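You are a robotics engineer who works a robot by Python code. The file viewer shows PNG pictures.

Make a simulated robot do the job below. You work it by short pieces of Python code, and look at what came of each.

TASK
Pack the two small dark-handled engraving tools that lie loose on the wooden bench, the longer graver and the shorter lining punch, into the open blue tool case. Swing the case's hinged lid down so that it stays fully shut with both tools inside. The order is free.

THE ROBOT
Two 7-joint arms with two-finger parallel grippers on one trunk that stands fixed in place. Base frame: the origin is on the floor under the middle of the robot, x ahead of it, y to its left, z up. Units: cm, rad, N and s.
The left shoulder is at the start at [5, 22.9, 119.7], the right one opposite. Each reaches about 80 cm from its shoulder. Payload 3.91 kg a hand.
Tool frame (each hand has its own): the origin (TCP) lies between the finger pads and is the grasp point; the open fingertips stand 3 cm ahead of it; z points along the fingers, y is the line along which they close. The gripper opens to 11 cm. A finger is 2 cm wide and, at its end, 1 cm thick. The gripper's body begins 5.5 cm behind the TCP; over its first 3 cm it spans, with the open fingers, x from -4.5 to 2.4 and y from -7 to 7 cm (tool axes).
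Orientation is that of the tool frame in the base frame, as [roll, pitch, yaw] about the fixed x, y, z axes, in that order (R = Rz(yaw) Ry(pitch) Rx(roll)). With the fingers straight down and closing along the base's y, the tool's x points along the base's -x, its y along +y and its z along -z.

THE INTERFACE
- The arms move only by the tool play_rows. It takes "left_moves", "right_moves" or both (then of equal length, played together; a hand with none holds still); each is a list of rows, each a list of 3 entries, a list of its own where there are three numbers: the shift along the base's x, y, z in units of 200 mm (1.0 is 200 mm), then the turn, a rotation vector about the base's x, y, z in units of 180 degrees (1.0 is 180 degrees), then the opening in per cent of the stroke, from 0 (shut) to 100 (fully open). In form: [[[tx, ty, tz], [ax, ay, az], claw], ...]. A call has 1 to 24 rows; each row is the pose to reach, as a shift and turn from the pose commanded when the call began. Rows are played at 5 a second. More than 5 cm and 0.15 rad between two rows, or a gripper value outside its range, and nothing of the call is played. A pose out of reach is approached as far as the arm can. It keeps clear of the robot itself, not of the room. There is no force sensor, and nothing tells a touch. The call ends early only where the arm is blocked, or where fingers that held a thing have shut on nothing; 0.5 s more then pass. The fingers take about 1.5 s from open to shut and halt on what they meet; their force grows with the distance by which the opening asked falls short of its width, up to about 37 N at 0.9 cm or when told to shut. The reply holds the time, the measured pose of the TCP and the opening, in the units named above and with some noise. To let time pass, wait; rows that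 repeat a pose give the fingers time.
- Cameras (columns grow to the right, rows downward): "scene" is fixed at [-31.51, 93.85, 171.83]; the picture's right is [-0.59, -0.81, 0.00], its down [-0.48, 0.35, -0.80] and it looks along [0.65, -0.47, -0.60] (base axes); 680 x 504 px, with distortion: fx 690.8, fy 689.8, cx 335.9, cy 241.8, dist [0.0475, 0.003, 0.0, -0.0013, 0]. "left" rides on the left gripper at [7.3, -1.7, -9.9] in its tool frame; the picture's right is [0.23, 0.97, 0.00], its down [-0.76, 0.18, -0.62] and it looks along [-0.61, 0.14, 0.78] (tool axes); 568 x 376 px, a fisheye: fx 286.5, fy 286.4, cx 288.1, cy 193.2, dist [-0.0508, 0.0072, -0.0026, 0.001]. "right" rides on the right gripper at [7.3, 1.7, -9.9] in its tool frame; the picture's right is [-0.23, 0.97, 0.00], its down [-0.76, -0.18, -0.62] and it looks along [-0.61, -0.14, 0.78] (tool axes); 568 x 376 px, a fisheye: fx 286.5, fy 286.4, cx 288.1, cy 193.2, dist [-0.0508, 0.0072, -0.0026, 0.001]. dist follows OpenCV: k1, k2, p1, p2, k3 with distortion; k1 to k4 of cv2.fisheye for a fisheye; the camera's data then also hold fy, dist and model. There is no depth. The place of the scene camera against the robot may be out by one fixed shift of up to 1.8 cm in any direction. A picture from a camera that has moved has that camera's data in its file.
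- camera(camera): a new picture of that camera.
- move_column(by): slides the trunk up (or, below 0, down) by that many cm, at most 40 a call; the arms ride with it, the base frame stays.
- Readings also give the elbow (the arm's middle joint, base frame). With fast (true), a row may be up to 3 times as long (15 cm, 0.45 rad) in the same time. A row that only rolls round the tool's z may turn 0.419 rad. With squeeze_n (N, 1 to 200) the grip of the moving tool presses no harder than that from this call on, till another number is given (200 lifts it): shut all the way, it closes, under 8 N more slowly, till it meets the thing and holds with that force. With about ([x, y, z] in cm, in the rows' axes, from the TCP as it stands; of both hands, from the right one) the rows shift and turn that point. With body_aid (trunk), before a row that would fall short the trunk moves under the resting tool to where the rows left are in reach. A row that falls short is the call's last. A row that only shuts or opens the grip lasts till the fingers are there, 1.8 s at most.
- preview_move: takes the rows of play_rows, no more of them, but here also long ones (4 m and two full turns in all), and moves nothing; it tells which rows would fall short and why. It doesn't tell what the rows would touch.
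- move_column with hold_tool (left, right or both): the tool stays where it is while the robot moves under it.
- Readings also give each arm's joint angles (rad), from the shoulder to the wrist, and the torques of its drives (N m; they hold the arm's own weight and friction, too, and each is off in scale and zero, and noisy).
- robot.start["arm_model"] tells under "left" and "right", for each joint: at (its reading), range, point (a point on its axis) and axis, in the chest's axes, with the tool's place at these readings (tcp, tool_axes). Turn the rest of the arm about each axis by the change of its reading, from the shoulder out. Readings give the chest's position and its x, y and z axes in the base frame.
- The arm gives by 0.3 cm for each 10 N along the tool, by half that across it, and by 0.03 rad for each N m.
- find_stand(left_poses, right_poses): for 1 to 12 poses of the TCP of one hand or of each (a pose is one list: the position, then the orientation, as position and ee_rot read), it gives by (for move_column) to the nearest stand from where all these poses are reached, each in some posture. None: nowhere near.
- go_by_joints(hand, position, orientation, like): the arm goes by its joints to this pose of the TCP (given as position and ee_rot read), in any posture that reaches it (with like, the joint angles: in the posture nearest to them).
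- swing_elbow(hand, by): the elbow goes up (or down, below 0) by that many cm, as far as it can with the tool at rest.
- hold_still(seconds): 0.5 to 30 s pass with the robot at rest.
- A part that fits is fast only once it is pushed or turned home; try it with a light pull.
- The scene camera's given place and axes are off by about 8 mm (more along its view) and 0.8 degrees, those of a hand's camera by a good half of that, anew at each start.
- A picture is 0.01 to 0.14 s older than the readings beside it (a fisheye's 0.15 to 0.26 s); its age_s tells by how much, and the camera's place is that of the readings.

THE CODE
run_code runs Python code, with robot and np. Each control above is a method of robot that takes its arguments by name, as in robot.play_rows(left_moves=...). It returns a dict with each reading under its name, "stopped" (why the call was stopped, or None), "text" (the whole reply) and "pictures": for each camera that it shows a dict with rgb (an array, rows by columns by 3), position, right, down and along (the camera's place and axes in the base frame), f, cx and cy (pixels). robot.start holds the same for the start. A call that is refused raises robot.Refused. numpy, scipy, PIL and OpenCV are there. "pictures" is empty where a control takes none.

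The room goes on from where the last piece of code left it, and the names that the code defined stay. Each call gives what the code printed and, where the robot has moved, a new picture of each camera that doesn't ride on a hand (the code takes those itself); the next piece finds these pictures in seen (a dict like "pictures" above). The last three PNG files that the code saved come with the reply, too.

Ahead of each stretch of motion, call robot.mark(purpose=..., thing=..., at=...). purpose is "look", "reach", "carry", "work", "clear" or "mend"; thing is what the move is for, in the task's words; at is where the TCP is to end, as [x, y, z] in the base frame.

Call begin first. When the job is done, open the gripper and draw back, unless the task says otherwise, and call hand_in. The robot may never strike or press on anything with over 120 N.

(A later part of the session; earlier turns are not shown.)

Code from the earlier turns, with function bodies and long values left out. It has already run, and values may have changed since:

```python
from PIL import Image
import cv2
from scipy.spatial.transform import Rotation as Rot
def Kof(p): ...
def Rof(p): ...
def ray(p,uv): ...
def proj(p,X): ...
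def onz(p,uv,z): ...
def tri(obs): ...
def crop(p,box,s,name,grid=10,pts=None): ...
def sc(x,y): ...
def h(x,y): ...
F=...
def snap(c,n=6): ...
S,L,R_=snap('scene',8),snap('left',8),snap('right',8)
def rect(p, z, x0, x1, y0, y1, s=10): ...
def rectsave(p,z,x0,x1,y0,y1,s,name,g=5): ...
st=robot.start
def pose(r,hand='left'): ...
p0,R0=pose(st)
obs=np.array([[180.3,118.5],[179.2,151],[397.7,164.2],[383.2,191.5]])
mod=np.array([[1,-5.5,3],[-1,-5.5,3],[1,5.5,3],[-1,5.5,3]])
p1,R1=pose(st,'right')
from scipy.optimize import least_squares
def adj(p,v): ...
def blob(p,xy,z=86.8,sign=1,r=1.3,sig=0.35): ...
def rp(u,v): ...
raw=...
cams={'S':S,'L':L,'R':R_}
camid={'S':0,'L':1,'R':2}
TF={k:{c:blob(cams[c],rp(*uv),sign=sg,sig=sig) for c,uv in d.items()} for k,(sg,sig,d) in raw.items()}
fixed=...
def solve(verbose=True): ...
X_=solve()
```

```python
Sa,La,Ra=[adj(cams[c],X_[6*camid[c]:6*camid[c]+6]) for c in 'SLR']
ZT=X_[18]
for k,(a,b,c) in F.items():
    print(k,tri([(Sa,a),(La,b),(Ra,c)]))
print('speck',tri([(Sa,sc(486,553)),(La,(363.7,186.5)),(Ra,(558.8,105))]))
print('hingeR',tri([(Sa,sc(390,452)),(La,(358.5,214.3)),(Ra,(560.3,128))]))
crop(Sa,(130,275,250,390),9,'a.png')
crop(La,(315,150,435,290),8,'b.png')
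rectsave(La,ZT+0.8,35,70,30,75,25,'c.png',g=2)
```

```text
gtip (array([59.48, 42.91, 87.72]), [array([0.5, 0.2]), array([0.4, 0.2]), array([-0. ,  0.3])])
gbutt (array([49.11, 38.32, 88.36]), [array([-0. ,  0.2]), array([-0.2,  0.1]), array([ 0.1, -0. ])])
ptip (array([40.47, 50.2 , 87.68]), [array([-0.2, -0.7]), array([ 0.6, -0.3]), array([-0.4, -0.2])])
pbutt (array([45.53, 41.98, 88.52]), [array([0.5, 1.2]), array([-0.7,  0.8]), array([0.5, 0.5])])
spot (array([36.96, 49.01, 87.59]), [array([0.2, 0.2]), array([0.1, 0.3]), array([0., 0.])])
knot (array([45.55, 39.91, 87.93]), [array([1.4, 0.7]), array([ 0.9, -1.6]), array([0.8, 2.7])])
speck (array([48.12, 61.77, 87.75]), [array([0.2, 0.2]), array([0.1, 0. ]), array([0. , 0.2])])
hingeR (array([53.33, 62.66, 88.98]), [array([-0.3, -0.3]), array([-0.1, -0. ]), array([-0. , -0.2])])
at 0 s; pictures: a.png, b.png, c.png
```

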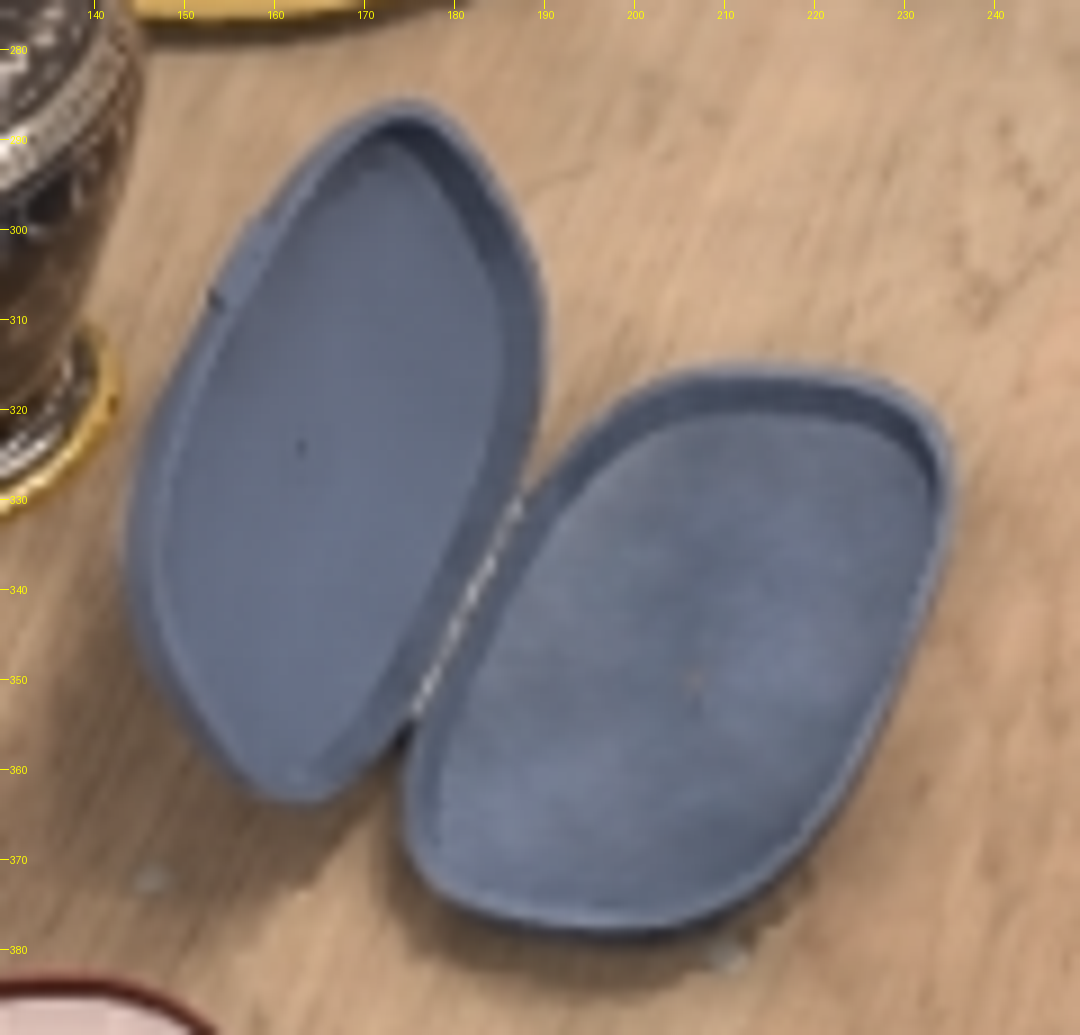

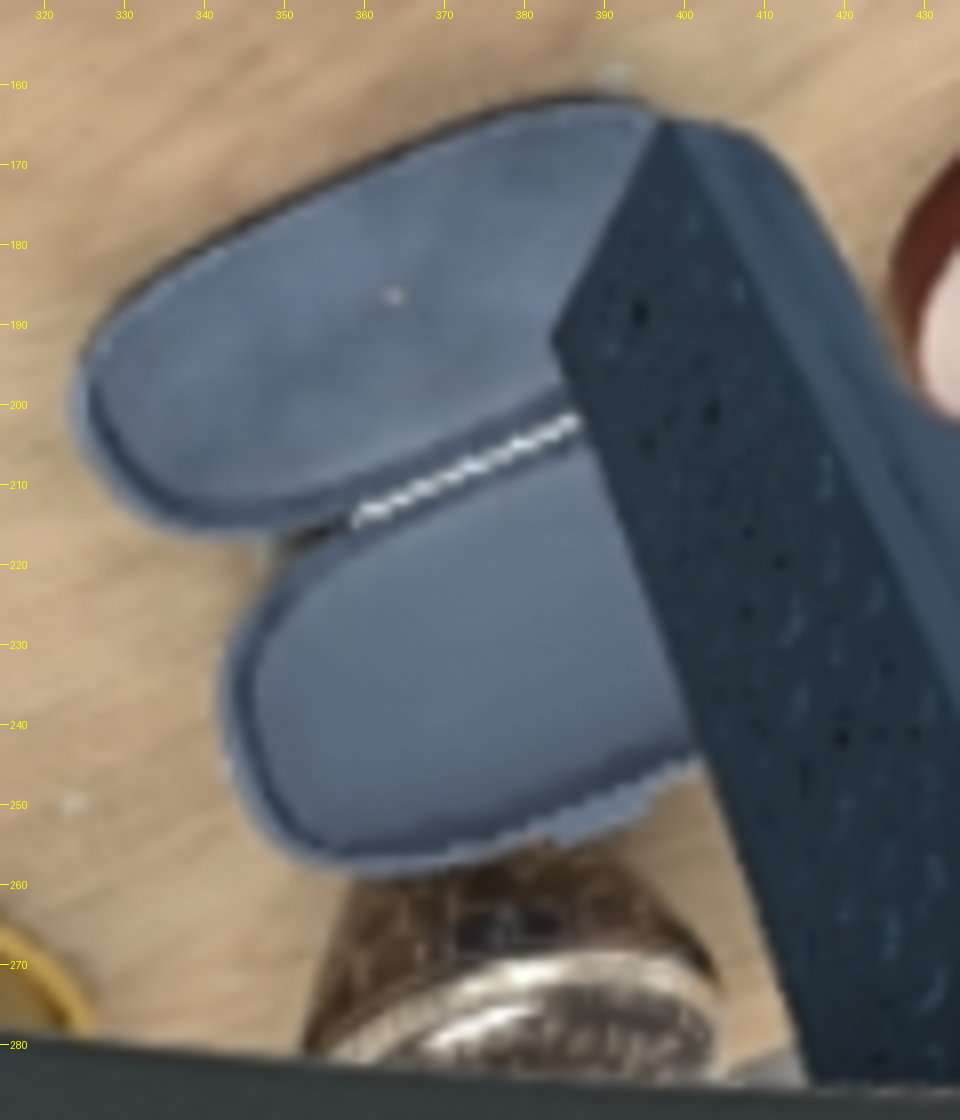

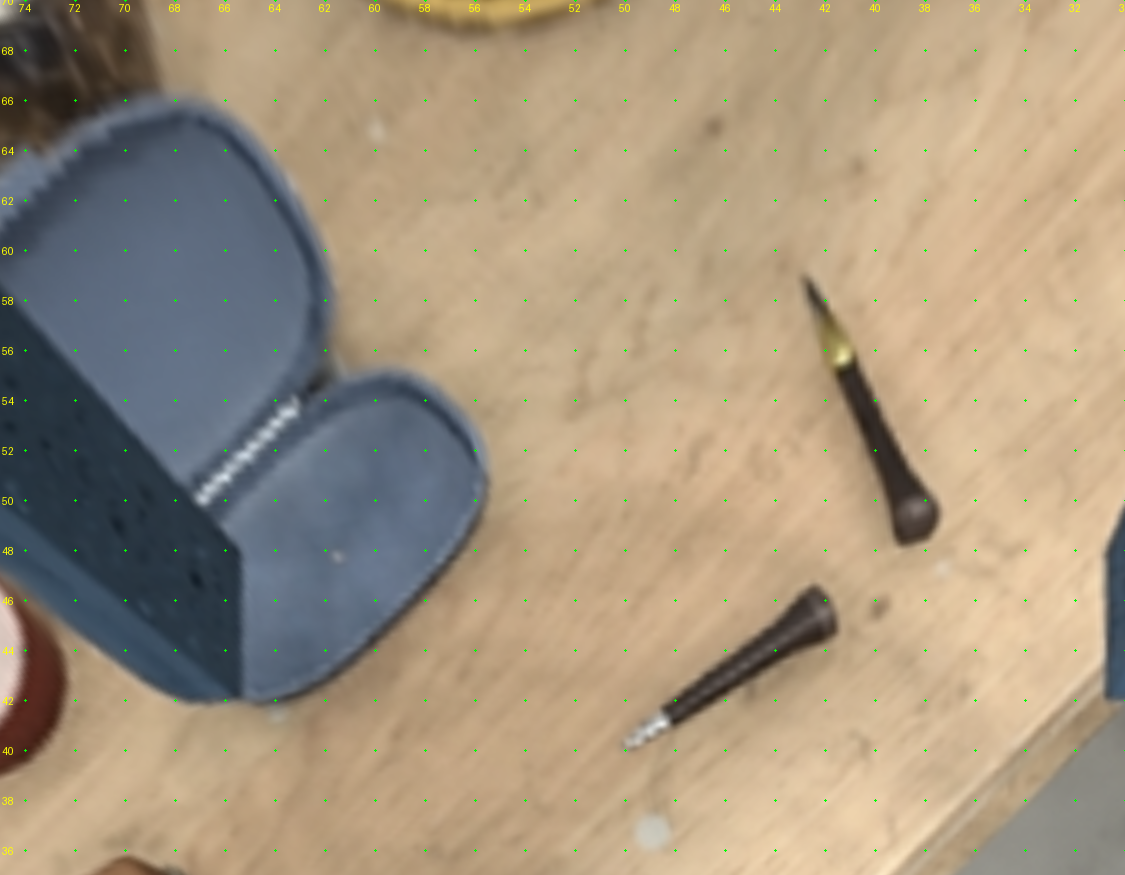

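```python
def ca(x,y): return np.array([130+x/9-.5,275+y/9-.5])
def cb(x,y): return np.array([315+x/8-.5,150+y/8-.5])
# rim centre-lines
baseS=np.array([ca(*u) for u in [(600,420),(660,380),(760,368),(860,374),(925,410),(947,480),(935,560),(900,670),(850,775),(790,855),(700,905),(600,922),(500,912),(435,880),(410,810),(550,480)]])
lidS=np.array([ca(*u) for u in [(405,108),(460,140),(510,215),(540,300),(538,400),(350,135),(290,210),(225,310),(180,420),(160,530),(170,630),(215,725),(290,792),(360,760)]])
baseL=np.array([cb(*u) for u in [(80,410),(95,460),(140,508),(220,533),(95,350),(160,280),(270,220),(400,160),(520,115),(610,105)]])
lidL=np.array([cb(*u) for u in [(228,700),(240,780),(290,850),(370,870),(460,857),(540,828),(690,762),(240,635),(285,578)]])
hinS=np.array([ca(522,497),ca(415,712)]); hinL=np.array([cb(350,520),cb(578,418)])
def se(a,b,n,N=600):
    t=np.linspace(0,2*np.pi,N); r=(np.abs(np.cos(t)/a)**n+np.abs(np.sin(t)/b)**n)**(-1/n)
    return r*np.cos(t),r*np.sin(t)
def casemodel(x):
    cx,cy,yaw,a,b,n,zr,th,hb=x
    v=np.array([np.cos(yaw),np.sin(yaw),0]); u=np.array([np.sin(yaw),-np.cos(yaw),0]); z=np.array([0,0,1.])
    U,V=se(a,b,n); c=np.array([cx,cy,zr])
    base=c+U[:,None]*u+V[:,None]*v
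    H=c+hb*v; d=-np.cos(th)*v+np.sin(th)*z
    lid=H+U[:,None]*u+(hb-V)[:,None]*d
    hin=H+np.linspace(-5,5,200)[:,None]*u
    return base,lid,hin
def cd(p,X,pts):
    q=proj(p,X); a=q[:-1];e=q[1:]-a
    out=[]
    for w in pts:
        t=np.clip(((w-a)*e).sum(1)/((e*e).sum(1)+1e-12),0,1); dd=w-a-t[:,None]*e; n=np.linalg.norm(dd,axis=1); i=n.argmin()
        out.append(n[i]*np.sign(e[i,0]*dd[i,1]-e[i,1]*dd[i,0]))
    return np.array(out)
def cres(x):
    b,l,hh=casemodel(x)
    return np.r_[cd(Sa,b,baseS),cd(Sa,l,lidS),cd(La,b,baseL),cd(La,l,lidL),cd(Sa,hh,hinS),cd(La,hh,hinL)]
o=least_squares(cres,[48,61.5,np.pi/4,7,4.3,3,89,1.9,4.5]); CX=o.x
print(o.x,np.degrees(o.x[[2,7]]),o.fun)
b,l,hh=casemodel(CX)
crop(Sa,(60,220,250,440),5,'a.png',pts=proj(Sa,np.r_[b[::10],l[::10]]))
# vase
print('vase foot',onz(Sa,np.array([[99,327],[143,318],[120,335]]),ZT+0.3))
print(tri([(Sa,ca(255,220)),(La,cb(553,843))]),tri([(Sa,ca(212,295)),(La,cb(648,810))]))
```

```text
[48.1  61.78  0.79  7.17  4.14  2.82 89.05  1.92  4.28] [ 44.99 109.96] [ 0.22  0.57  0.1   0.77  0.42 -0.36 -0.54 -0.02 -0.05  0.06 -0.69 -0.16
  0.29  0.56  0.16 -0.31  0.1   0.19  0.01 -0.09 -0.07  0.18  0.07 -0.71
 -0.22  0.28  0.35 -0.05  0.14  0.5  -0.5   0.14 -0.33 -0.24 -0.13  0.65
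  0.3   0.22  0.47  0.41  0.49 -0.21 -0.06 -0.01 -0.    0.34  0.47  0.06
 -0.08  0.19 -0.03 -0.08 -0.03]
vase foot [[64.16 74.26 87.8 ]
 [61.85 67.21 87.8 ]
 [60.11 72.1  87.8 ]]
(array([54.25, 66.28, 97.11]), [array([0. , 0.1]), array([-0. ,  0.1])]) (array([52.72, 67.77, 97.24]), [array([-0.1, -0.1]), array([ 0. , -0.1])])
at 0 s; pictures: a.png
```

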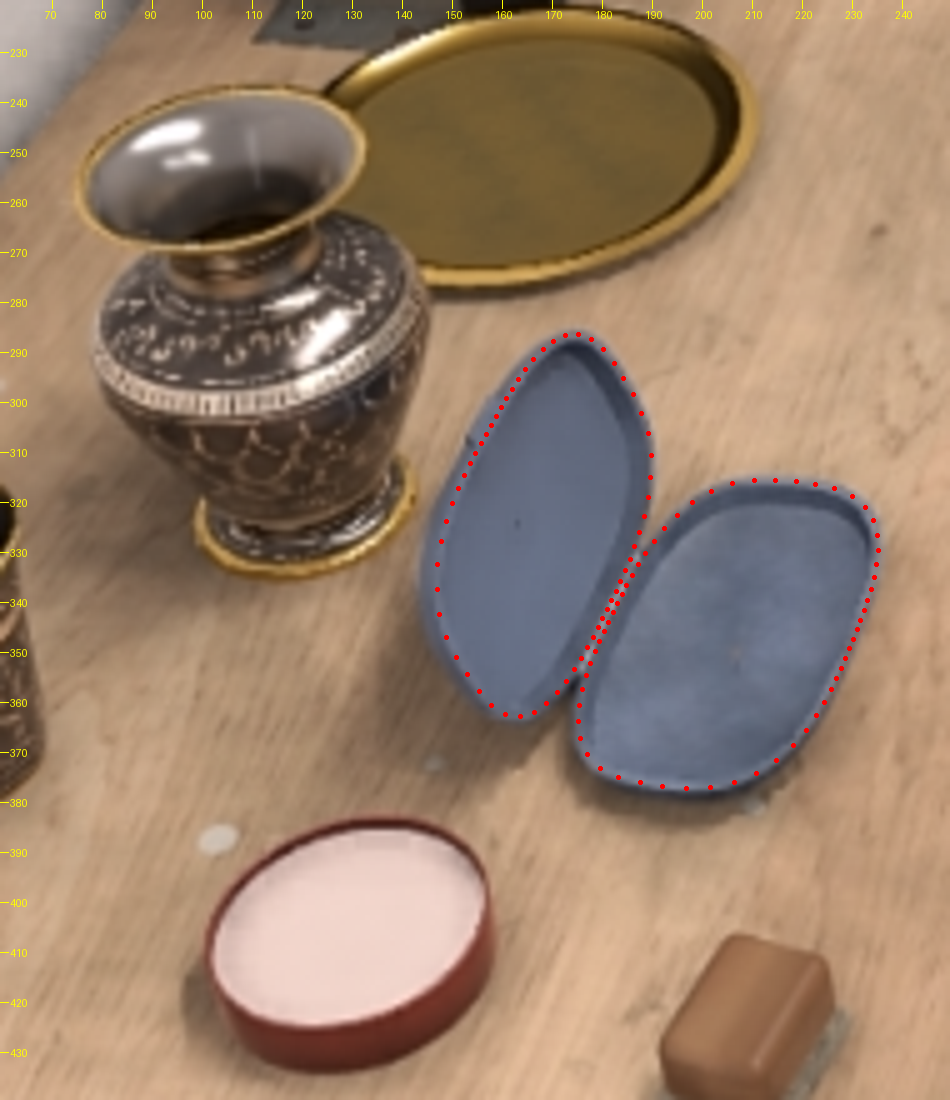

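```python
from scipy.spatial.transform import Slerp
RD=np.diag([-1.,1,-1]); EZ=np.array([0,0,1.])
def ori(delta,tilt=0):
    # delta: yaw from start (deg); tilt: fingers lean toward tool +y
    return Rot.from_euler('z',delta,degrees=True).as_matrix()@Rot.from_euler('x',tilt,degrees=True).as_matrix()@RD
print(ori(-45,10))
cmd={'p':p0.copy(),'R':R0.copy(),'g':11.0}
def rows(poses):
    return [[list(map(float,(p-cmd['p'])/20)),list(map(float,Rot.from_matrix(Rm@cmd['R'].T).as_rotvec()/np.pi)),float(np.clip(g/11*100,0,100))] for p,Rm,g in poses]
def eul(Rm): return list(map(float,Rot.from_matrix(Rm).as_euler('xyz')))
C0=np.array([CX[0],CX[1],0]); V=np.array([np.cos(CX[2]),np.sin(CX[2]),0]); U=np.array([V[1],-V[0],0])
def cw(u,v,z): return C0+u*U+v*V+z*EZ
def wc(X): X=np.array(X); return np.stack([(X-C0)@U,(X-C0)@V,X[...,2]],-1)
plan=[(np.array([53.3,40.2,97]),ori(24),4),(np.array([53.3,40.2,90.7]),ori(24),4),(np.array([53.3,40.2,96]),ori(24),4),
(cw(0,0.5,96),ori(-45,8),4),(cw(0,1.1,91),ori(-45,8),4),(cw(0,0.5,96),ori(-45,8),4),
(np.array([43.3,45.6,96]),ori(-58),4),(np.array([43.3,45.6,90.7]),ori(-58),4),(cw(0,-1.7,96),ori(-45,4),4),(cw(0,-1.7,91),ori(-45,4),4),
(cw(0,-1.7,101),ori(-45,4),4),(cw(0,3.3,101),ori(-45,12),11),(cw(0,3.3,97),ori(-45,12),11),(cw(0,-7.7,93.3),ori(-45,0),11)]
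print(robot.preview_move(left_moves=rows(plan))['text'])
# vase
def circ(c,r): t=np.linspace(0,2*np.pi,200); return np.array(c)+np.c_[r*np.cos(t),r*np.sin(t),0*t]
def cc(x,y): return np.array([60+x/5-.5,220+y/5-.5])
mouth=np.array([cc(*u) for u in [(77,195),(120,125),(200,93),(270,86),(340,103),(365,145),(320,205),(250,238),(170,251),(105,235)]])
foot=np.array([cc(*u) for u in [(195,530),(225,565),(290,578),(360,560),(405,525),(417,490)]])
o=least_squares(lambda x:np.r_[cd(Sa,circ([x[0],x[1],x[2]],x[3]),mouth),cd(Sa,circ([x[0],x[1],ZT+.2],x[4]),foot)],[63,70.7,103,4.5,3.7])
print(o.x,wc(o.x[:3]))
# gripper body corners in the scene picture
for nm,pp,RR,uvs in [('R',p1,R1,[(526,102),(571,85),(526,89)]),('L',p0,R0,[(334,211),(335,198)])]:
    for uv in uvs:
        d=RR.T@ray(Sa,uv); oo=RR.T@(Sa['position']-pp); print(nm,oo+d*(2.4-oo[0])/d[0])
```

```text
[[-0.71  0.7   0.12]
 [ 0.71  0.7   0.12]
 [ 0.    0.17 -0.98]]
left hand would fall short: row 5 (row 5: joint 1 at its end (1 is at the shoulder); short by 1.6 cm and 0.0 rad; another posture of the arm reaches the last pose; with body_aid the robot looks for a place from which the rows are in reach)
[ 63.67  70.54 102.76   4.47   3.76] [  4.81  17.21 102.76]
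R [ 2.4   5.4  -5.64]
R [ 2.4  -5.31 -5.68]
R [ 2.4   5.96 -7.96]
L [ 2.4  5.6 -5.9]
L [ 2.4   5.43 -7.8 ]
at 0 s; pictures: scene
```

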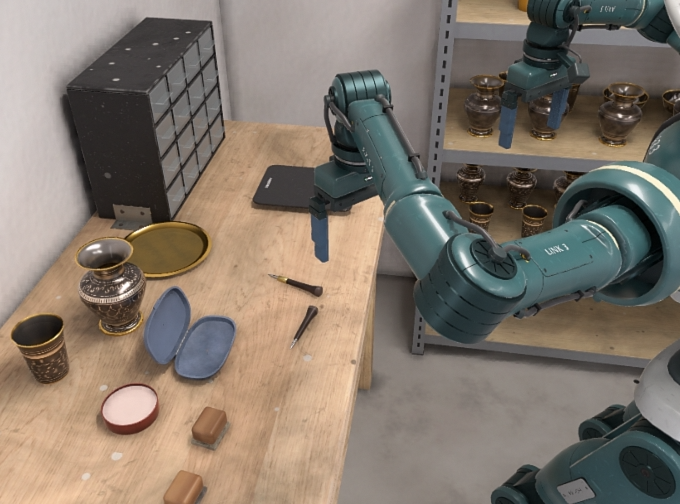

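```python
AM=robot.start['arm_model']['left']; q0=np.array(AM['at']); rng=np.array(AM['range'])
chest=np.array([0,0,119.62])
def fk(q,chest=chest):
    Rm=np.eye(3); t=np.zeros(3); pts=[]
    for i in range(7):
        a=np.array(AM['axis'][i]);a/=np.linalg.norm(a); c=np.array(AM['point'][i])
        pts.append(Rm@c+t+chest)
        Ri=Rot.from_rotvec(a*(q[i]-q0[i])).as_matrix(); ti=c-Ri@c
        t=Rm@ti+t; Rm=Rm@Ri
    return Rm@np.array(AM['tcp'])+t+chest,Rm@np.array(AM['tool_axes']).T,np.array(pts)
def ik(p,Rm,qs,w=0.02,chest=chest):
    def r(q):
        a,b,_=fk(q,chest); return np.r_[a-p,30*Rot.from_matrix(b@Rm.T).as_rotvec(),w*(q-qs)]
    o=least_squares(r,np.clip(qs,rng[:,0]+.01,rng[:,1]-.01),bounds=(rng[:,0],rng[:,1])); return o.x,np.linalg.norm(o.fun[:6])
for seed in [q0,[1.0,1.0,-1.0,1.0,2.0,-1.5,0.3],[1.4,.9,-1.4,1.0,1.7,-1.5,0.3]]:
    q=np.array(seed); print('seed',q)
    for p,Rm,g in plan:
        q,e=ik(p,Rm,q); print(q,round(e,2),fk(q)[2][3])
```

```text
seed [ 0.55  1.88 -0.2   1.99  1.97 -1.79  0.35]
[ 1.04  0.85 -0.79  1.27  1.13 -1.8   0.65] 0.0 [ 24.28  45.27 110.  ]
[ 0.94  0.83 -0.81  1.22  1.1  -1.66  0.63] 0.0 [ 23.64  44.76 107.82]
[ 1.03  0.85 -0.79  1.27  1.12 -1.78  0.65] 0.0 [ 24.15  45.23 109.65]
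[ 1.04  1.13 -0.83  0.95  1.18 -1.52 -1.06] 0.0 [ 18.27  50.27 113.34]
[ 0.98  1.07 -0.84  0.84  1.17 -1.41 -1.1 ] 0.0 [ 19.23  49.33 111.64]
[ 1.04  1.13 -0.82  0.95  1.18 -1.52 -1.06] 0.0 [ 18.27  50.27 113.33]
[ 0.88  1.27 -0.87  1.63  1.39 -1.62 -0.73] 0.0 [ 13.97  52.09 113.92]
[ 0.8   1.25 -0.91  1.59  1.34 -1.49 -0.74] 0.0 [ 14.01  51.77 112.52]
[ 1.03  1.17 -0.88  1.02  1.26 -1.57 -1.02] 0.0 [ 17.23  50.86 113.83]
[ 0.95  1.14 -0.89  0.97  1.27 -1.45 -1.03] 0.0 [ 17.45  50.38 112.22]
[ 1.14  1.18 -0.86  1.03  1.23 -1.69 -1.02] 0.0 [ 17.56  50.98 115.28]
[ 1.23  1.09 -0.89  0.83  1.11 -1.54 -1.13] 0.0 [ 20.24  49.65 115.48]
[ 1.14  1.08 -0.89  0.82  1.14 -1.45 -1.13] 0.0 [ 20.04  49.51 114.08]
[ 0.9   1.32 -0.95  1.31  1.43 -1.5  -0.85] 0.0 [ 12.94  52.54 114.8 ]
seed [ 1.   1.  -1.   1.   2.  -1.5  0.3]
[ 1.27  0.94 -1.2   1.27  1.36 -1.64  0.71] 0.0 [ 24.03  46.89 114.42]
[ 1.16  0.92 -1.23  1.22  1.34 -1.5   0.69] 0.0 [ 23.97  46.34 112.19]
[ 1.25  0.94 -1.2   1.27  1.36 -1.62  0.71] 0.0 [ 23.99  46.84 114.06]
[ 1.25  1.18 -1.22  0.95  1.37 -1.42 -1.03] 0.0 [ 18.06  50.84 115.96]
[ 1.16  1.12 -1.23  0.84  1.39 -1.31 -1.07] 0.0 [ 19.27  49.95 114.17]
[ 1.24  1.18 -1.21  0.95  1.37 -1.42 -1.03] 0.0 [ 18.06  50.84 115.92]
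[ 1.18  1.32 -1.25  1.63  1.47 -1.52 -0.72] 0.0 [ 14.07  52.45 116.6 ]
[ 1.09  1.29 -1.3   1.59  1.44 -1.39 -0.72] 0.0 [ 14.51  52.16 115.34]
[ 1.25  1.22 -1.24  1.02  1.43 -1.48 -1.  ] 0.0 [ 17.11  51.31 116.25]
[ 1.15  1.18 -1.26  0.97  1.45 -1.36 -1.01] 0.0 [ 17.6   50.86 114.69]
[ 1.35  1.22 -1.21  1.03  1.39 -1.6  -1.  ] 0.0 [ 17.14  51.42 117.59]
[ 1.39  1.13 -1.23  0.83  1.3  -1.46 -1.1 ] 0.0 [ 19.81  50.12 117.56]
[ 1.3   1.12 -1.23  0.82  1.33 -1.37 -1.1 ] 0.0 [ 19.8   50.   116.21]
[ 1.16  1.35 -1.29  1.31  1.52 -1.43 -0.84] 0.0 [ 13.13  52.73 116.68]
seed [ 1.4  0.9 -1.4  1.   1.7 -1.5  0.3]
[ 1.44  0.97 -1.47  1.27  1.5  -1.53  0.72] 0.0 [ 24.1   47.27 117.22]
[ 1.33  0.94 -1.5   1.22  1.48 -1.4   0.71] 0.0 [ 24.41  46.69 114.94]
[ 1.42  0.96 -1.48  1.27  1.5  -1.51  0.72] 0.0 [ 24.12  47.22 116.85]
[ 1.4   1.19 -1.48  0.95  1.49 -1.36 -1.02] 0.0 [ 18.12  50.98 117.58]
[ 1.3   1.13 -1.49  0.84  1.53 -1.25 -1.07] 0.0 [ 19.51  50.09 115.75]
[ 1.4   1.19 -1.48  0.95  1.48 -1.36 -1.02] 0.0 [ 18.12  50.98 117.54]
[ 1.39  1.33 -1.5   1.63  1.52 -1.47 -0.71] 0.0 [ 14.21  52.53 118.08]
[ 1.3   1.3  -1.55  1.59  1.49 -1.33 -0.72] 0.0 [ 14.87  52.22 116.9 ]
[ 1.4   1.23 -1.49  1.02  1.52 -1.42 -0.99] 0.0 [ 17.18  51.41 117.74]
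[ 1.3   1.19 -1.51  0.97  1.56 -1.3  -1.01] 0.0 [ 17.86  50.97 116.19]
[ 1.5   1.24 -1.46  1.03  1.49 -1.55 -0.99] 0.0 [ 17.03  51.53 119.05]
[ 1.51  1.14 -1.46  0.83  1.42 -1.41 -1.09] 0.0 [ 19.69  50.26 118.97]
[ 1.42  1.13 -1.47  0.82  1.45 -1.32 -1.09] 0.0 [ 19.81  50.13 117.63]
[ 1.34  1.36 -1.52  1.31  1.57 -1.39 -0.84] 0.0 [ 13.31  52.77 117.77]
at 0 s; pictures: none, as the robot has not moved
```

```python
pg=np.array([53.3,40.2,99.0])
qg,e=ik(pg,ori(24),np.array([1.15,0.9,-1.0,1.27,1.25,-1.72,0.68])); print(qg,e)
for s in np.linspace(0,1,11):
    a,b,pts=fk(q0+s*(qg-q0)); print(round(s,1),a,b[:,2],pts[3])
```

```text
[ 1.19  0.91 -0.99  1.28  1.26 -1.76  0.69] 8.415532437601939e-07
0.0 [ 30.04  44.45 116.53] [ 0.  0. -1.] [  2.    52.57 128.31]
0.1 [ 31.97  45.96 114.81] [ 0.03 -0.05 -1.  ] [  3.18  53.33 125.57]
0.2 [ 34.02  47.05 112.81] [ 0.05 -0.09 -0.99] [  4.72  53.78 122.98]
0.3 [ 36.2   47.68 110.63] [ 0.06 -0.12 -0.99] [  6.58  53.91 120.59]
0.4 [ 38.51  47.82 108.39] [ 0.06 -0.14 -0.99] [  8.72  53.72 118.45]
0.5 [ 40.92  47.46 106.18] [ 0.06 -0.15 -0.99] [ 11.09  53.21 116.62]
0.6 [ 43.41  46.64 104.12] [ 0.05 -0.15 -0.99] [ 13.64  52.4  115.14]
0.7 [ 45.92  45.42 102.29] [ 0.03 -0.14 -0.99] [ 16.3   51.29 114.02]
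0.8 [ 48.42  43.88 100.79] [ 0.02 -0.11 -0.99] [ 19.    49.89 113.28]
0.9 [50.89 42.11 99.67] [ 0.01 -0.06 -1.  ] [ 21.69  48.23 112.94]
1.0 [53.3 40.2 99. ] [ 0. -0. -1.] [ 24.3   46.32 112.98]
at 0 s; pictures: none, as the robot has not moved
```

```python
robot.mark(purpose='reach',thing='the longer graver',at=[53.3,40.2,99.0])
r=robot.go_by_joints(hand='left',position=list(map(float,pg)),orientation=eul(ori(24)),like=list(map(float,qg)))
print(r['text'])
cmd['p']=pg.copy();cmd['R']=ori(24)
r1=r; L1=snap('left',6)
pa,Ra_=pose(r); print((L1['position']-pa)@Ra_, (L1['position']-pg)@ori(24))
Image.fromarray(L1['rgb']).resize((1136,752),Image.BICUBIC).save('left.png')
L1a=adj(L1,X_[6:12])
rectsave(L1a,ZT,35,70,30,75,25,'c.png',g=2)
```

```text
clock: 2.4
left_position: [53.23, 40.17, 98.92]
left_ee_rot: [3.138, -0.003, -2.717]
left_grip_width: 11.0
left_joint angles: [1.152, 0.89, -0.922, 1.272, 1.222, -1.789, 0.684]
left_joint torques: [16.16, 3.29, 5.11, 2.08, -0.03, 0.04, 0.0]
left_elbow: [24.44, 45.91, 112.6]
right_position: [35.0, 3.88, 118.7]
right_ee_rot: [-3.141, 0.001, 3.14]
right_grip_width: 11.0
right_joint angles: [1.939, 0.143, -1.381, 1.66, -1.178, 1.765, -1.55]
right_joint torques: [15.07, 2.66, 5.69, -1.99, 0.17, -0.07, -0.04]
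right_elbow: [34.02, -25.26, 131.19]
trunk travel left (down, up): [-41.7, 8.6]
chest position: [0.02, -0.03, 119.64]
chest axes: [[1.0, 0.0, 0.0], [0.0, 1.0, 0.0], [0.0, 0.0, 1.0]]
[  7.12  -1.69 -10.12] [  7.16  -1.76 -10.06]
at 2 s; pictures: scene, left.png, c.png
```

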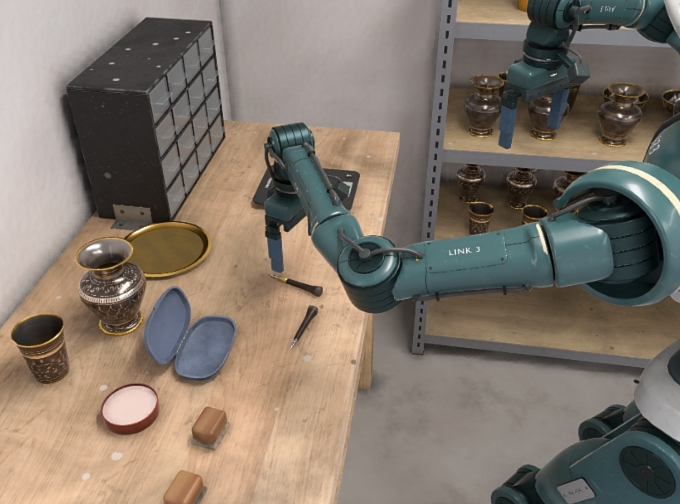

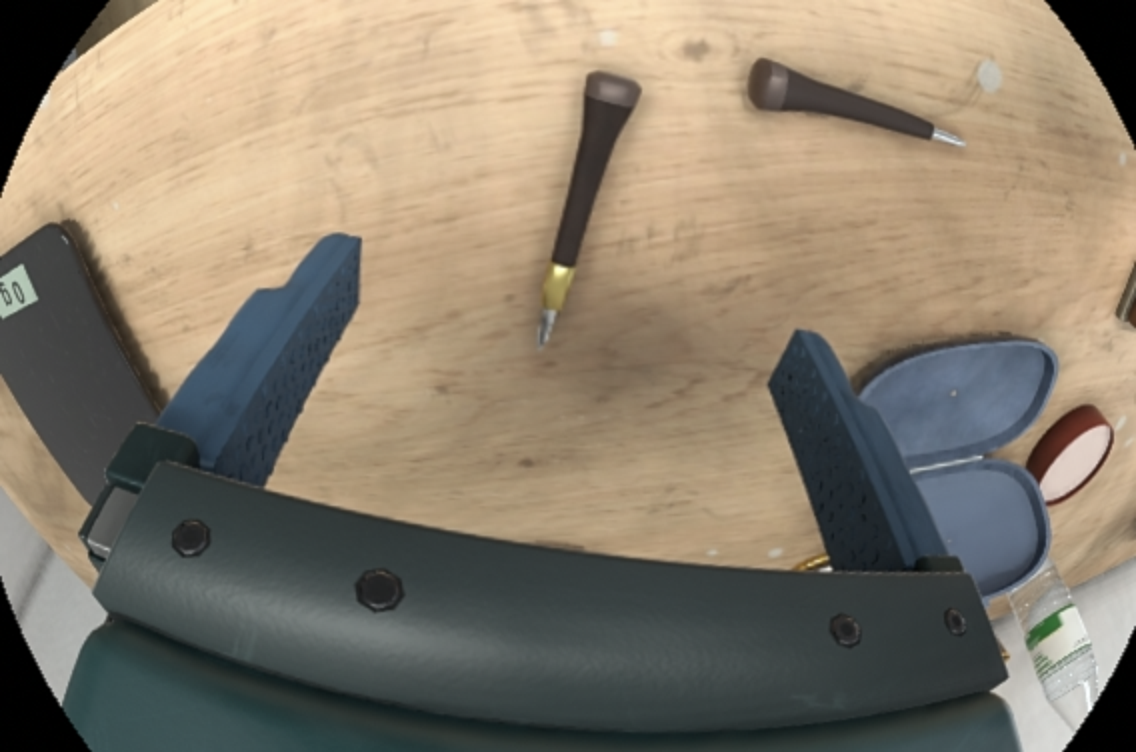

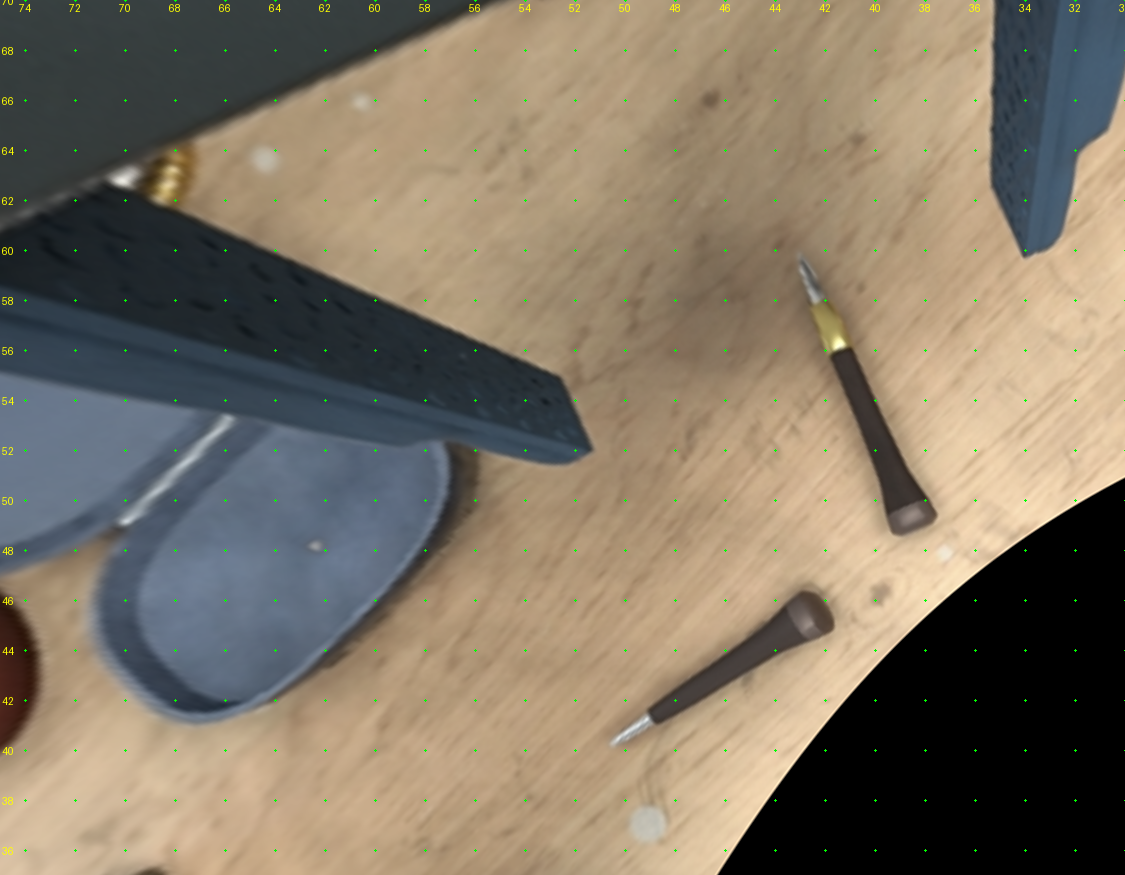

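```python
cams['L1']=L1; camid['L1']=1
def rq(u,v): return (70-v/25,75-u/25)
for k,uv in {'spot':(648,824),'knot':(881,594),'knot2':(711,100),'spot5':(361,102)}.items():
    TF[k]['L1']=blob(L1a,rq(*uv),z=ZT,sign=raw[k][0],sig=raw[k][1])
TF['spot6']={c:blob(p,rq(946,552),z=ZT,sign=1,sig=.2) for c,p in [('L1',L1a),('L',La),('R',Ra)]}
TF['spot7']={c:blob(p,rq(264,160),z=ZT,sign=1,sig=.3) for c,p in [('L1',L1a),('R',Ra)]}
TF['knot4']={c:blob(p,rq(857,140),z=ZT,sign=-1,sig=.25) for c,p in [('L1',L1a),('L',La)]}
S1=snap('scene',6)
crop(S1,(250,200,330,300),9,'a.png',pts=proj(adj(S1,X_[:6]),pa+np.array([[1,5.5,3],[1,6.5,3],[-1,6.5,3]])@Ra_.T))
X_=solve(); ZT=X_[18]
Sa,La,Ra,L1a=[adj(cams[c],X_[6*camid[c]:6*camid[c]+6]) for c in ['S','L','R','L1']]
crop(L1a,(250,25,340,185),7,'b.png')
crop(L1a,(365,15,505,95),8,'c.png')
```

```text
[1.52 0.36 0.58] [ 0.54 -0.36  0.08] [0.34 0.37 0.28]
[-0.1  -0.73  1.17] [-0.5  -0.02 -0.26] [0.04 0.03 0.05]
[-0.61  0.04 -0.13] [ 0.04  0.21 -0.3 ] [0.04 0.06 0.08]
z 87.56728419491063 0.09298198434519232
[ 1.38  0.32  0.37  0.78 -0.52  0.11 -0.23 -1.63  1.31 -1.25 -0.05 -0.66
 -1.35  0.09 -0.14  0.11  0.53 -0.74  0.52 -1.77  0.05  2.35  0.22 -1.66
 -0.9   1.08 -0.46 -0.36  0.75  0.5   0.11 -0.04 -0.44  0.05  0.61  0.2
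  0.29 -0.05  0.3  -0.05 -0.23 -0.16  0.55 -0.31 -0.37  0.07 -0.18  0.19
 -0.4   0.04 -0.17 -0.47  0.01  0.21  0.01  0.    0.    0.01  0.2  -0.04
  0.35  0.29  0.19 -0.08  0.46  0.3  -0.44  0.05 -0.43  0.51 -0.01  0.05
  0.22 -0.26 -0.2  -0.16  0.02  0.07 -0.18  0.03  0.07 -0.19 -0.41  0.21
 -0.39  0.12  0.1  -0.43  0.75  0.27  0.21  0.34 -0.4  -0.76  0.11  0.11
 -0.23 -0.16 -0.16  0.09 -0.05 -0.17  0.31  0.2  -0.01 -0.12  0.11  0.23]
spot [37.12 49.04] [0.07 0.07]
spot2 [30.9  58.88] [0.09 0.1 ]
spot3 [37.19 81.82] [0.13 0.15]
spot4 [36.5  86.45] [0.13 0.17]
knot [46.31 39.81] [0.05 0.05]
knot2 [65.99 46.62] [0.09 0.08]
knot3 [31.96 43.46] [0.07 0.08]
spot5 [65.9 60.5] [0.11 0.13]
spot6 [47.9  37.23] [0.05 0.05]
spot7 [63.62 64.42] [0.11 0.17]
knot4 [64.39 40.73] [0.09 0.07]
at 2 s; pictures: a.png, b.png, c.png
```

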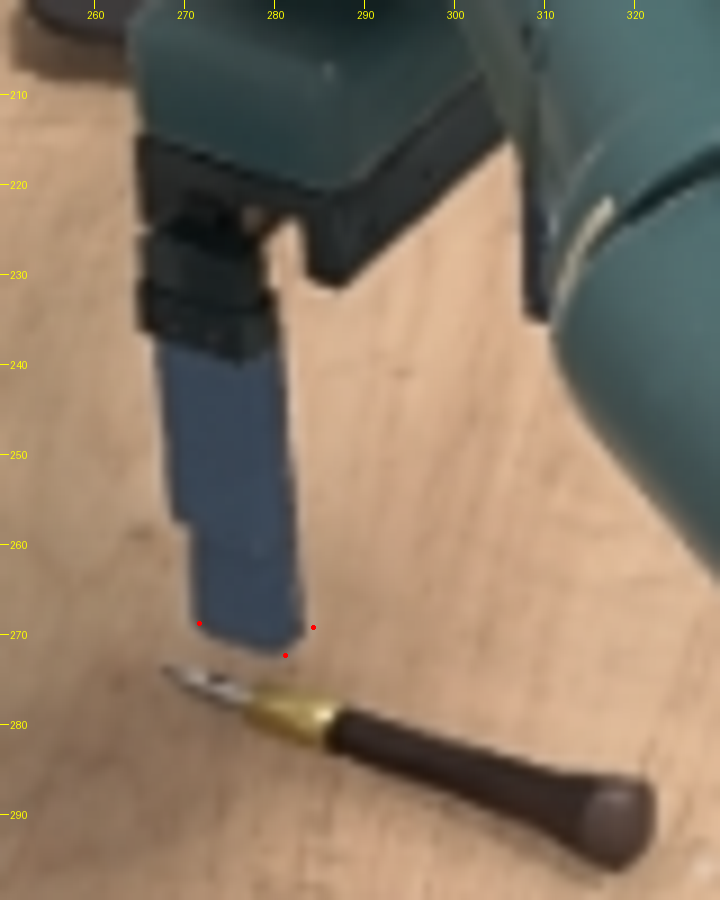

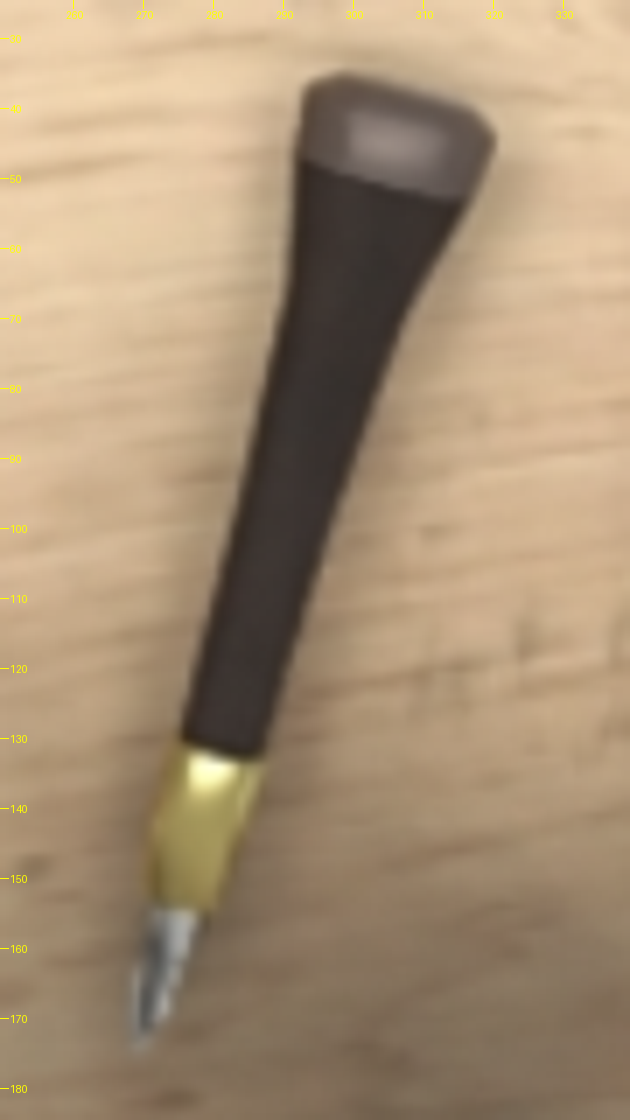

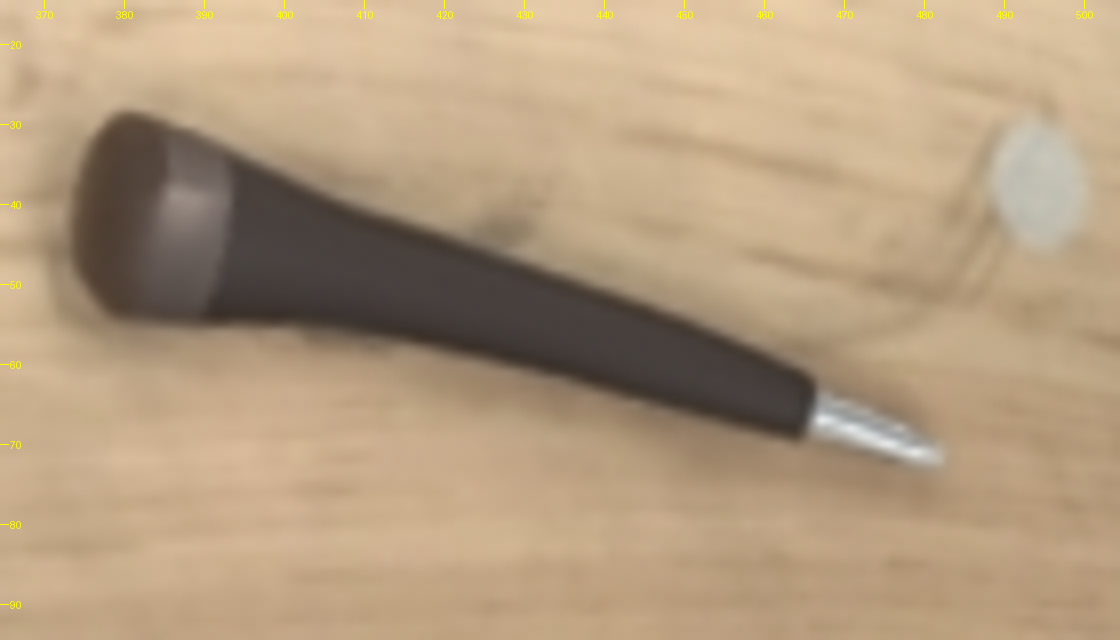

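```python
def gb(x,y): return np.array([250+x/7-.5,25+y/7-.5])
def pb(x,y): return np.array([365+x/8-.5,15+y/8-.5])
def sa(x,y): return np.array([250+x/9-.5,200+y/9-.5])
gt=tri([(Sa,sa(163,668)),(L1a,gb(137,1050)),(La,F['gtip'][1]),(Ra,F['gtip'][2])]);print(gt)
gf=tri([(Sa,sa(335,730)),(L1a,gb(224,745)),(Ra,(497.5,143.2))]);print(gf)
gk=tri([(Sa,sa(612,822)),(L1a,gb(398,118)),(La,(223.7,166.3)),(Ra,(492.3,115.2))]);print(gk)
pt=tri([(Sa,F['ptip'][0]),(L1a,pb(946,460)),(La,F['ptip'][1]),(Ra,F['ptip'][2])]);print(pt)
pk=tri([(Sa,sc(1014,350)),(L1a,pb(125,214)),(La,(250,151)),(Ra,(507.3,97))]);print(pk)
for a,b,z in [(gb(303,95),gb(497,142),88.45),(gb(243,480),gb(345,500),88.2),(gb(182,735),gb(266,752),88),(pb(128,110),pb(120,318),88.5),(pb(520,258),pb(500,360),88.1)]:
    A,B=onz(L1a,a,z),onz(L1a,b,z); M=(A+B)/2
    w=np.arccos(ray(L1a,a)@ray(L1a,b))*np.linalg.norm(M-L1a['position']); print(M,w)
for k,t in [(gk,gt),(pk,pt)]:
    d=t[0]-k[0]; print(np.linalg.norm(d),np.degrees(np.arctan2(d[1],d[0])))
baseL1=np.array([h(*u) for u in [(880,376),(920,352),(980,343),(1030,343),(1055,365),(1047,400),(1020,435)]])
def cres2(x):
    b,l,hh=casemodel(x); return np.r_[cres(x),cd(L1a,b,baseL1)*.7]
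o=least_squares(cres2,CX); CX=o.x; print(CX,np.degrees(CX[[2,7]]),o.fun[-7:])
print('speck',tri([(Sa,sc(486,553)),(La,(363.7,186.5)),(Ra,(558.8,105)),(L1a,h(954,393))]))
b,l,hh=casemodel(CX)
crop(L1a,(420,155,540,305),7,'a.png',pts=proj(L1a,np.r_[b[::10],l[::10]]))
```

```text
(array([59.63, 42.94, 87.84]), [array([0.5, 0.5]), array([ 0.4, -0.7]), array([0.3, 0.5]), array([-0. ,  0.5])])
(array([55.73, 41.24, 88.1 ]), [array([-0.2, -0.4]), array([-0.6,  0.5]), array([-0.1, -0.7])])
(array([49.21, 38.42, 88.48]), [array([0.8, 0.2]), array([-0.1,  2.3]), array([-0.1,  0.1]), array([ 0.1, -0.2])])
(array([40.48, 50.24, 87.87]), [array([-0. , -0.9]), array([-1.5, -0.1]), array([ 0.8, -0.3]), array([ 0.1, -0.5])])
(array([45.68, 42.1 , 88.38]), [array([0.2, 0.1]), array([0.2, 0.3]), array([-0.1,  0.5]), array([-0.1, -0.3])])
[49.06 38.34 88.45] 1.8731319584129287
[52.83 40.01 88.2 ] 1.0543376917227285
[55.69 41.27 88.  ] 0.9350238389774851
[45.69 42.04 88.5 ] 1.9099936350944864
[43.5  45.45 88.1 ] 1.0454373572967157
11.38694007113577 23.472271951615333
9.669450508485962 122.55217494423682
[48.17 61.82  0.79  7.18  4.16  2.81 89.16  1.91  4.28] [ 44.98 109.66] [-0.07  1.07  0.23 -0.34 -0.26  0.55  0.64]
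speck (array([48.18, 61.81, 87.89]), [array([0.2, 0. ]), array([0.2, 0.2]), array([0.2, 0. ]), array([-0.5, -0.3])])
at 2 s; pictures: a.png
```

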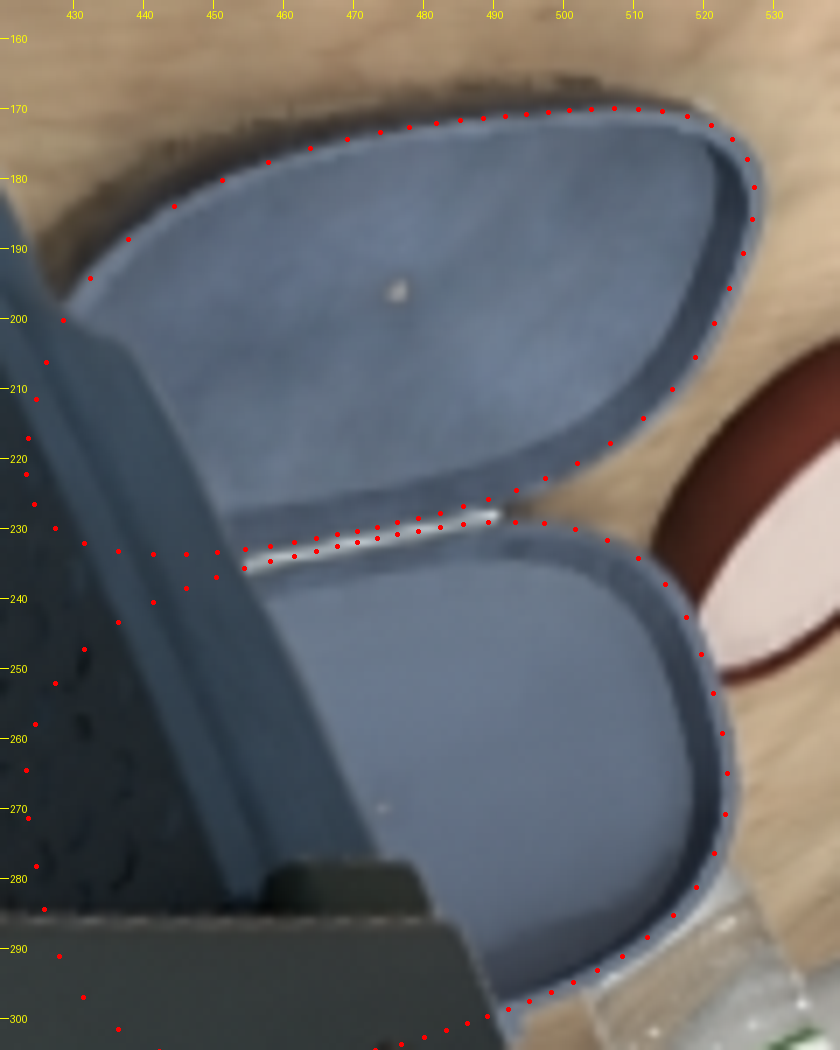

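```python
C0=np.array([CX[0],CX[1],0]); V=np.array([np.cos(CX[2]),np.sin(CX[2]),0]); U=np.array([V[1],-V[0],0])
def play(poses,**kw):
    r=robot.play_rows(left_moves=rows(poses),**kw)
    cmd['p'],cmd['R'],cmd['g']=np.array(poses[-1][0]),poses[-1][1],poses[-1][2]
    a,b=pose(r)
    print('stopped',r['stopped'],'t',r['clock'],'pos',a,'err',a-cmd['p'],np.degrees(Rot.from_matrix(b@cmd['R'].T).as_rotvec()),'grip',r['left_grip_width'])
    print(' q',r['left_joint angles'],'tq',r['left_joint torques'],'chest',r['chest position'])
    return r
def ease(s): return s*s*(3-2*s)
def line(p,Rm,g,n,gend=1.0):
    sl=Slerp([0,1],Rot.from_matrix([cmd['R'],Rm])); out=[]
    for i in range(1,n+1):
        s=ease(i/n); out.append((cmd['p']+s*(np.array(p)-cmd['p']),sl(s).as_matrix(),cmd['g']+min(1,i/n/gend)*(g-cmd['g'])))
    return out
def look(name='left.png'):
    p=adj(snap('left',5),X_[6:12]); Image.fromarray(p['rgb']).resize((1136,752),Image.BICUBIC).save(name); return p
G=np.array([53.36,40.22,90.78])
robot.mark(purpose='reach',thing='the longer graver',at=list(map(float,G)))
r=play(line(G,ori(23.5),3.0,8,0.85))
L2=look(); r2=r
crop(L2,(200,20,400,250),4,'a.png',pts=proj(L2,np.array([gt[0],gf[0],gk[0],[53.32,40.2,88.22],[65.99,46.62,ZT],[64.39,40.73,ZT]])))
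```

```text
stopped None t 4.3 pos [53.31 40.12 91.01] err [-0.05 -0.1   0.23] [-0.05  0.04 -0.15] grip 2.94
 q [1.031, 0.869, -0.977, 1.216, 1.199, -1.604, 0.648] tq [14.67, 3.19, 4.22, 1.28, -0.14, 0.01, -0.07] chest [-0.02, -0.07, 119.64]
at 4 s; pictures: scene, left.png, a.png
```

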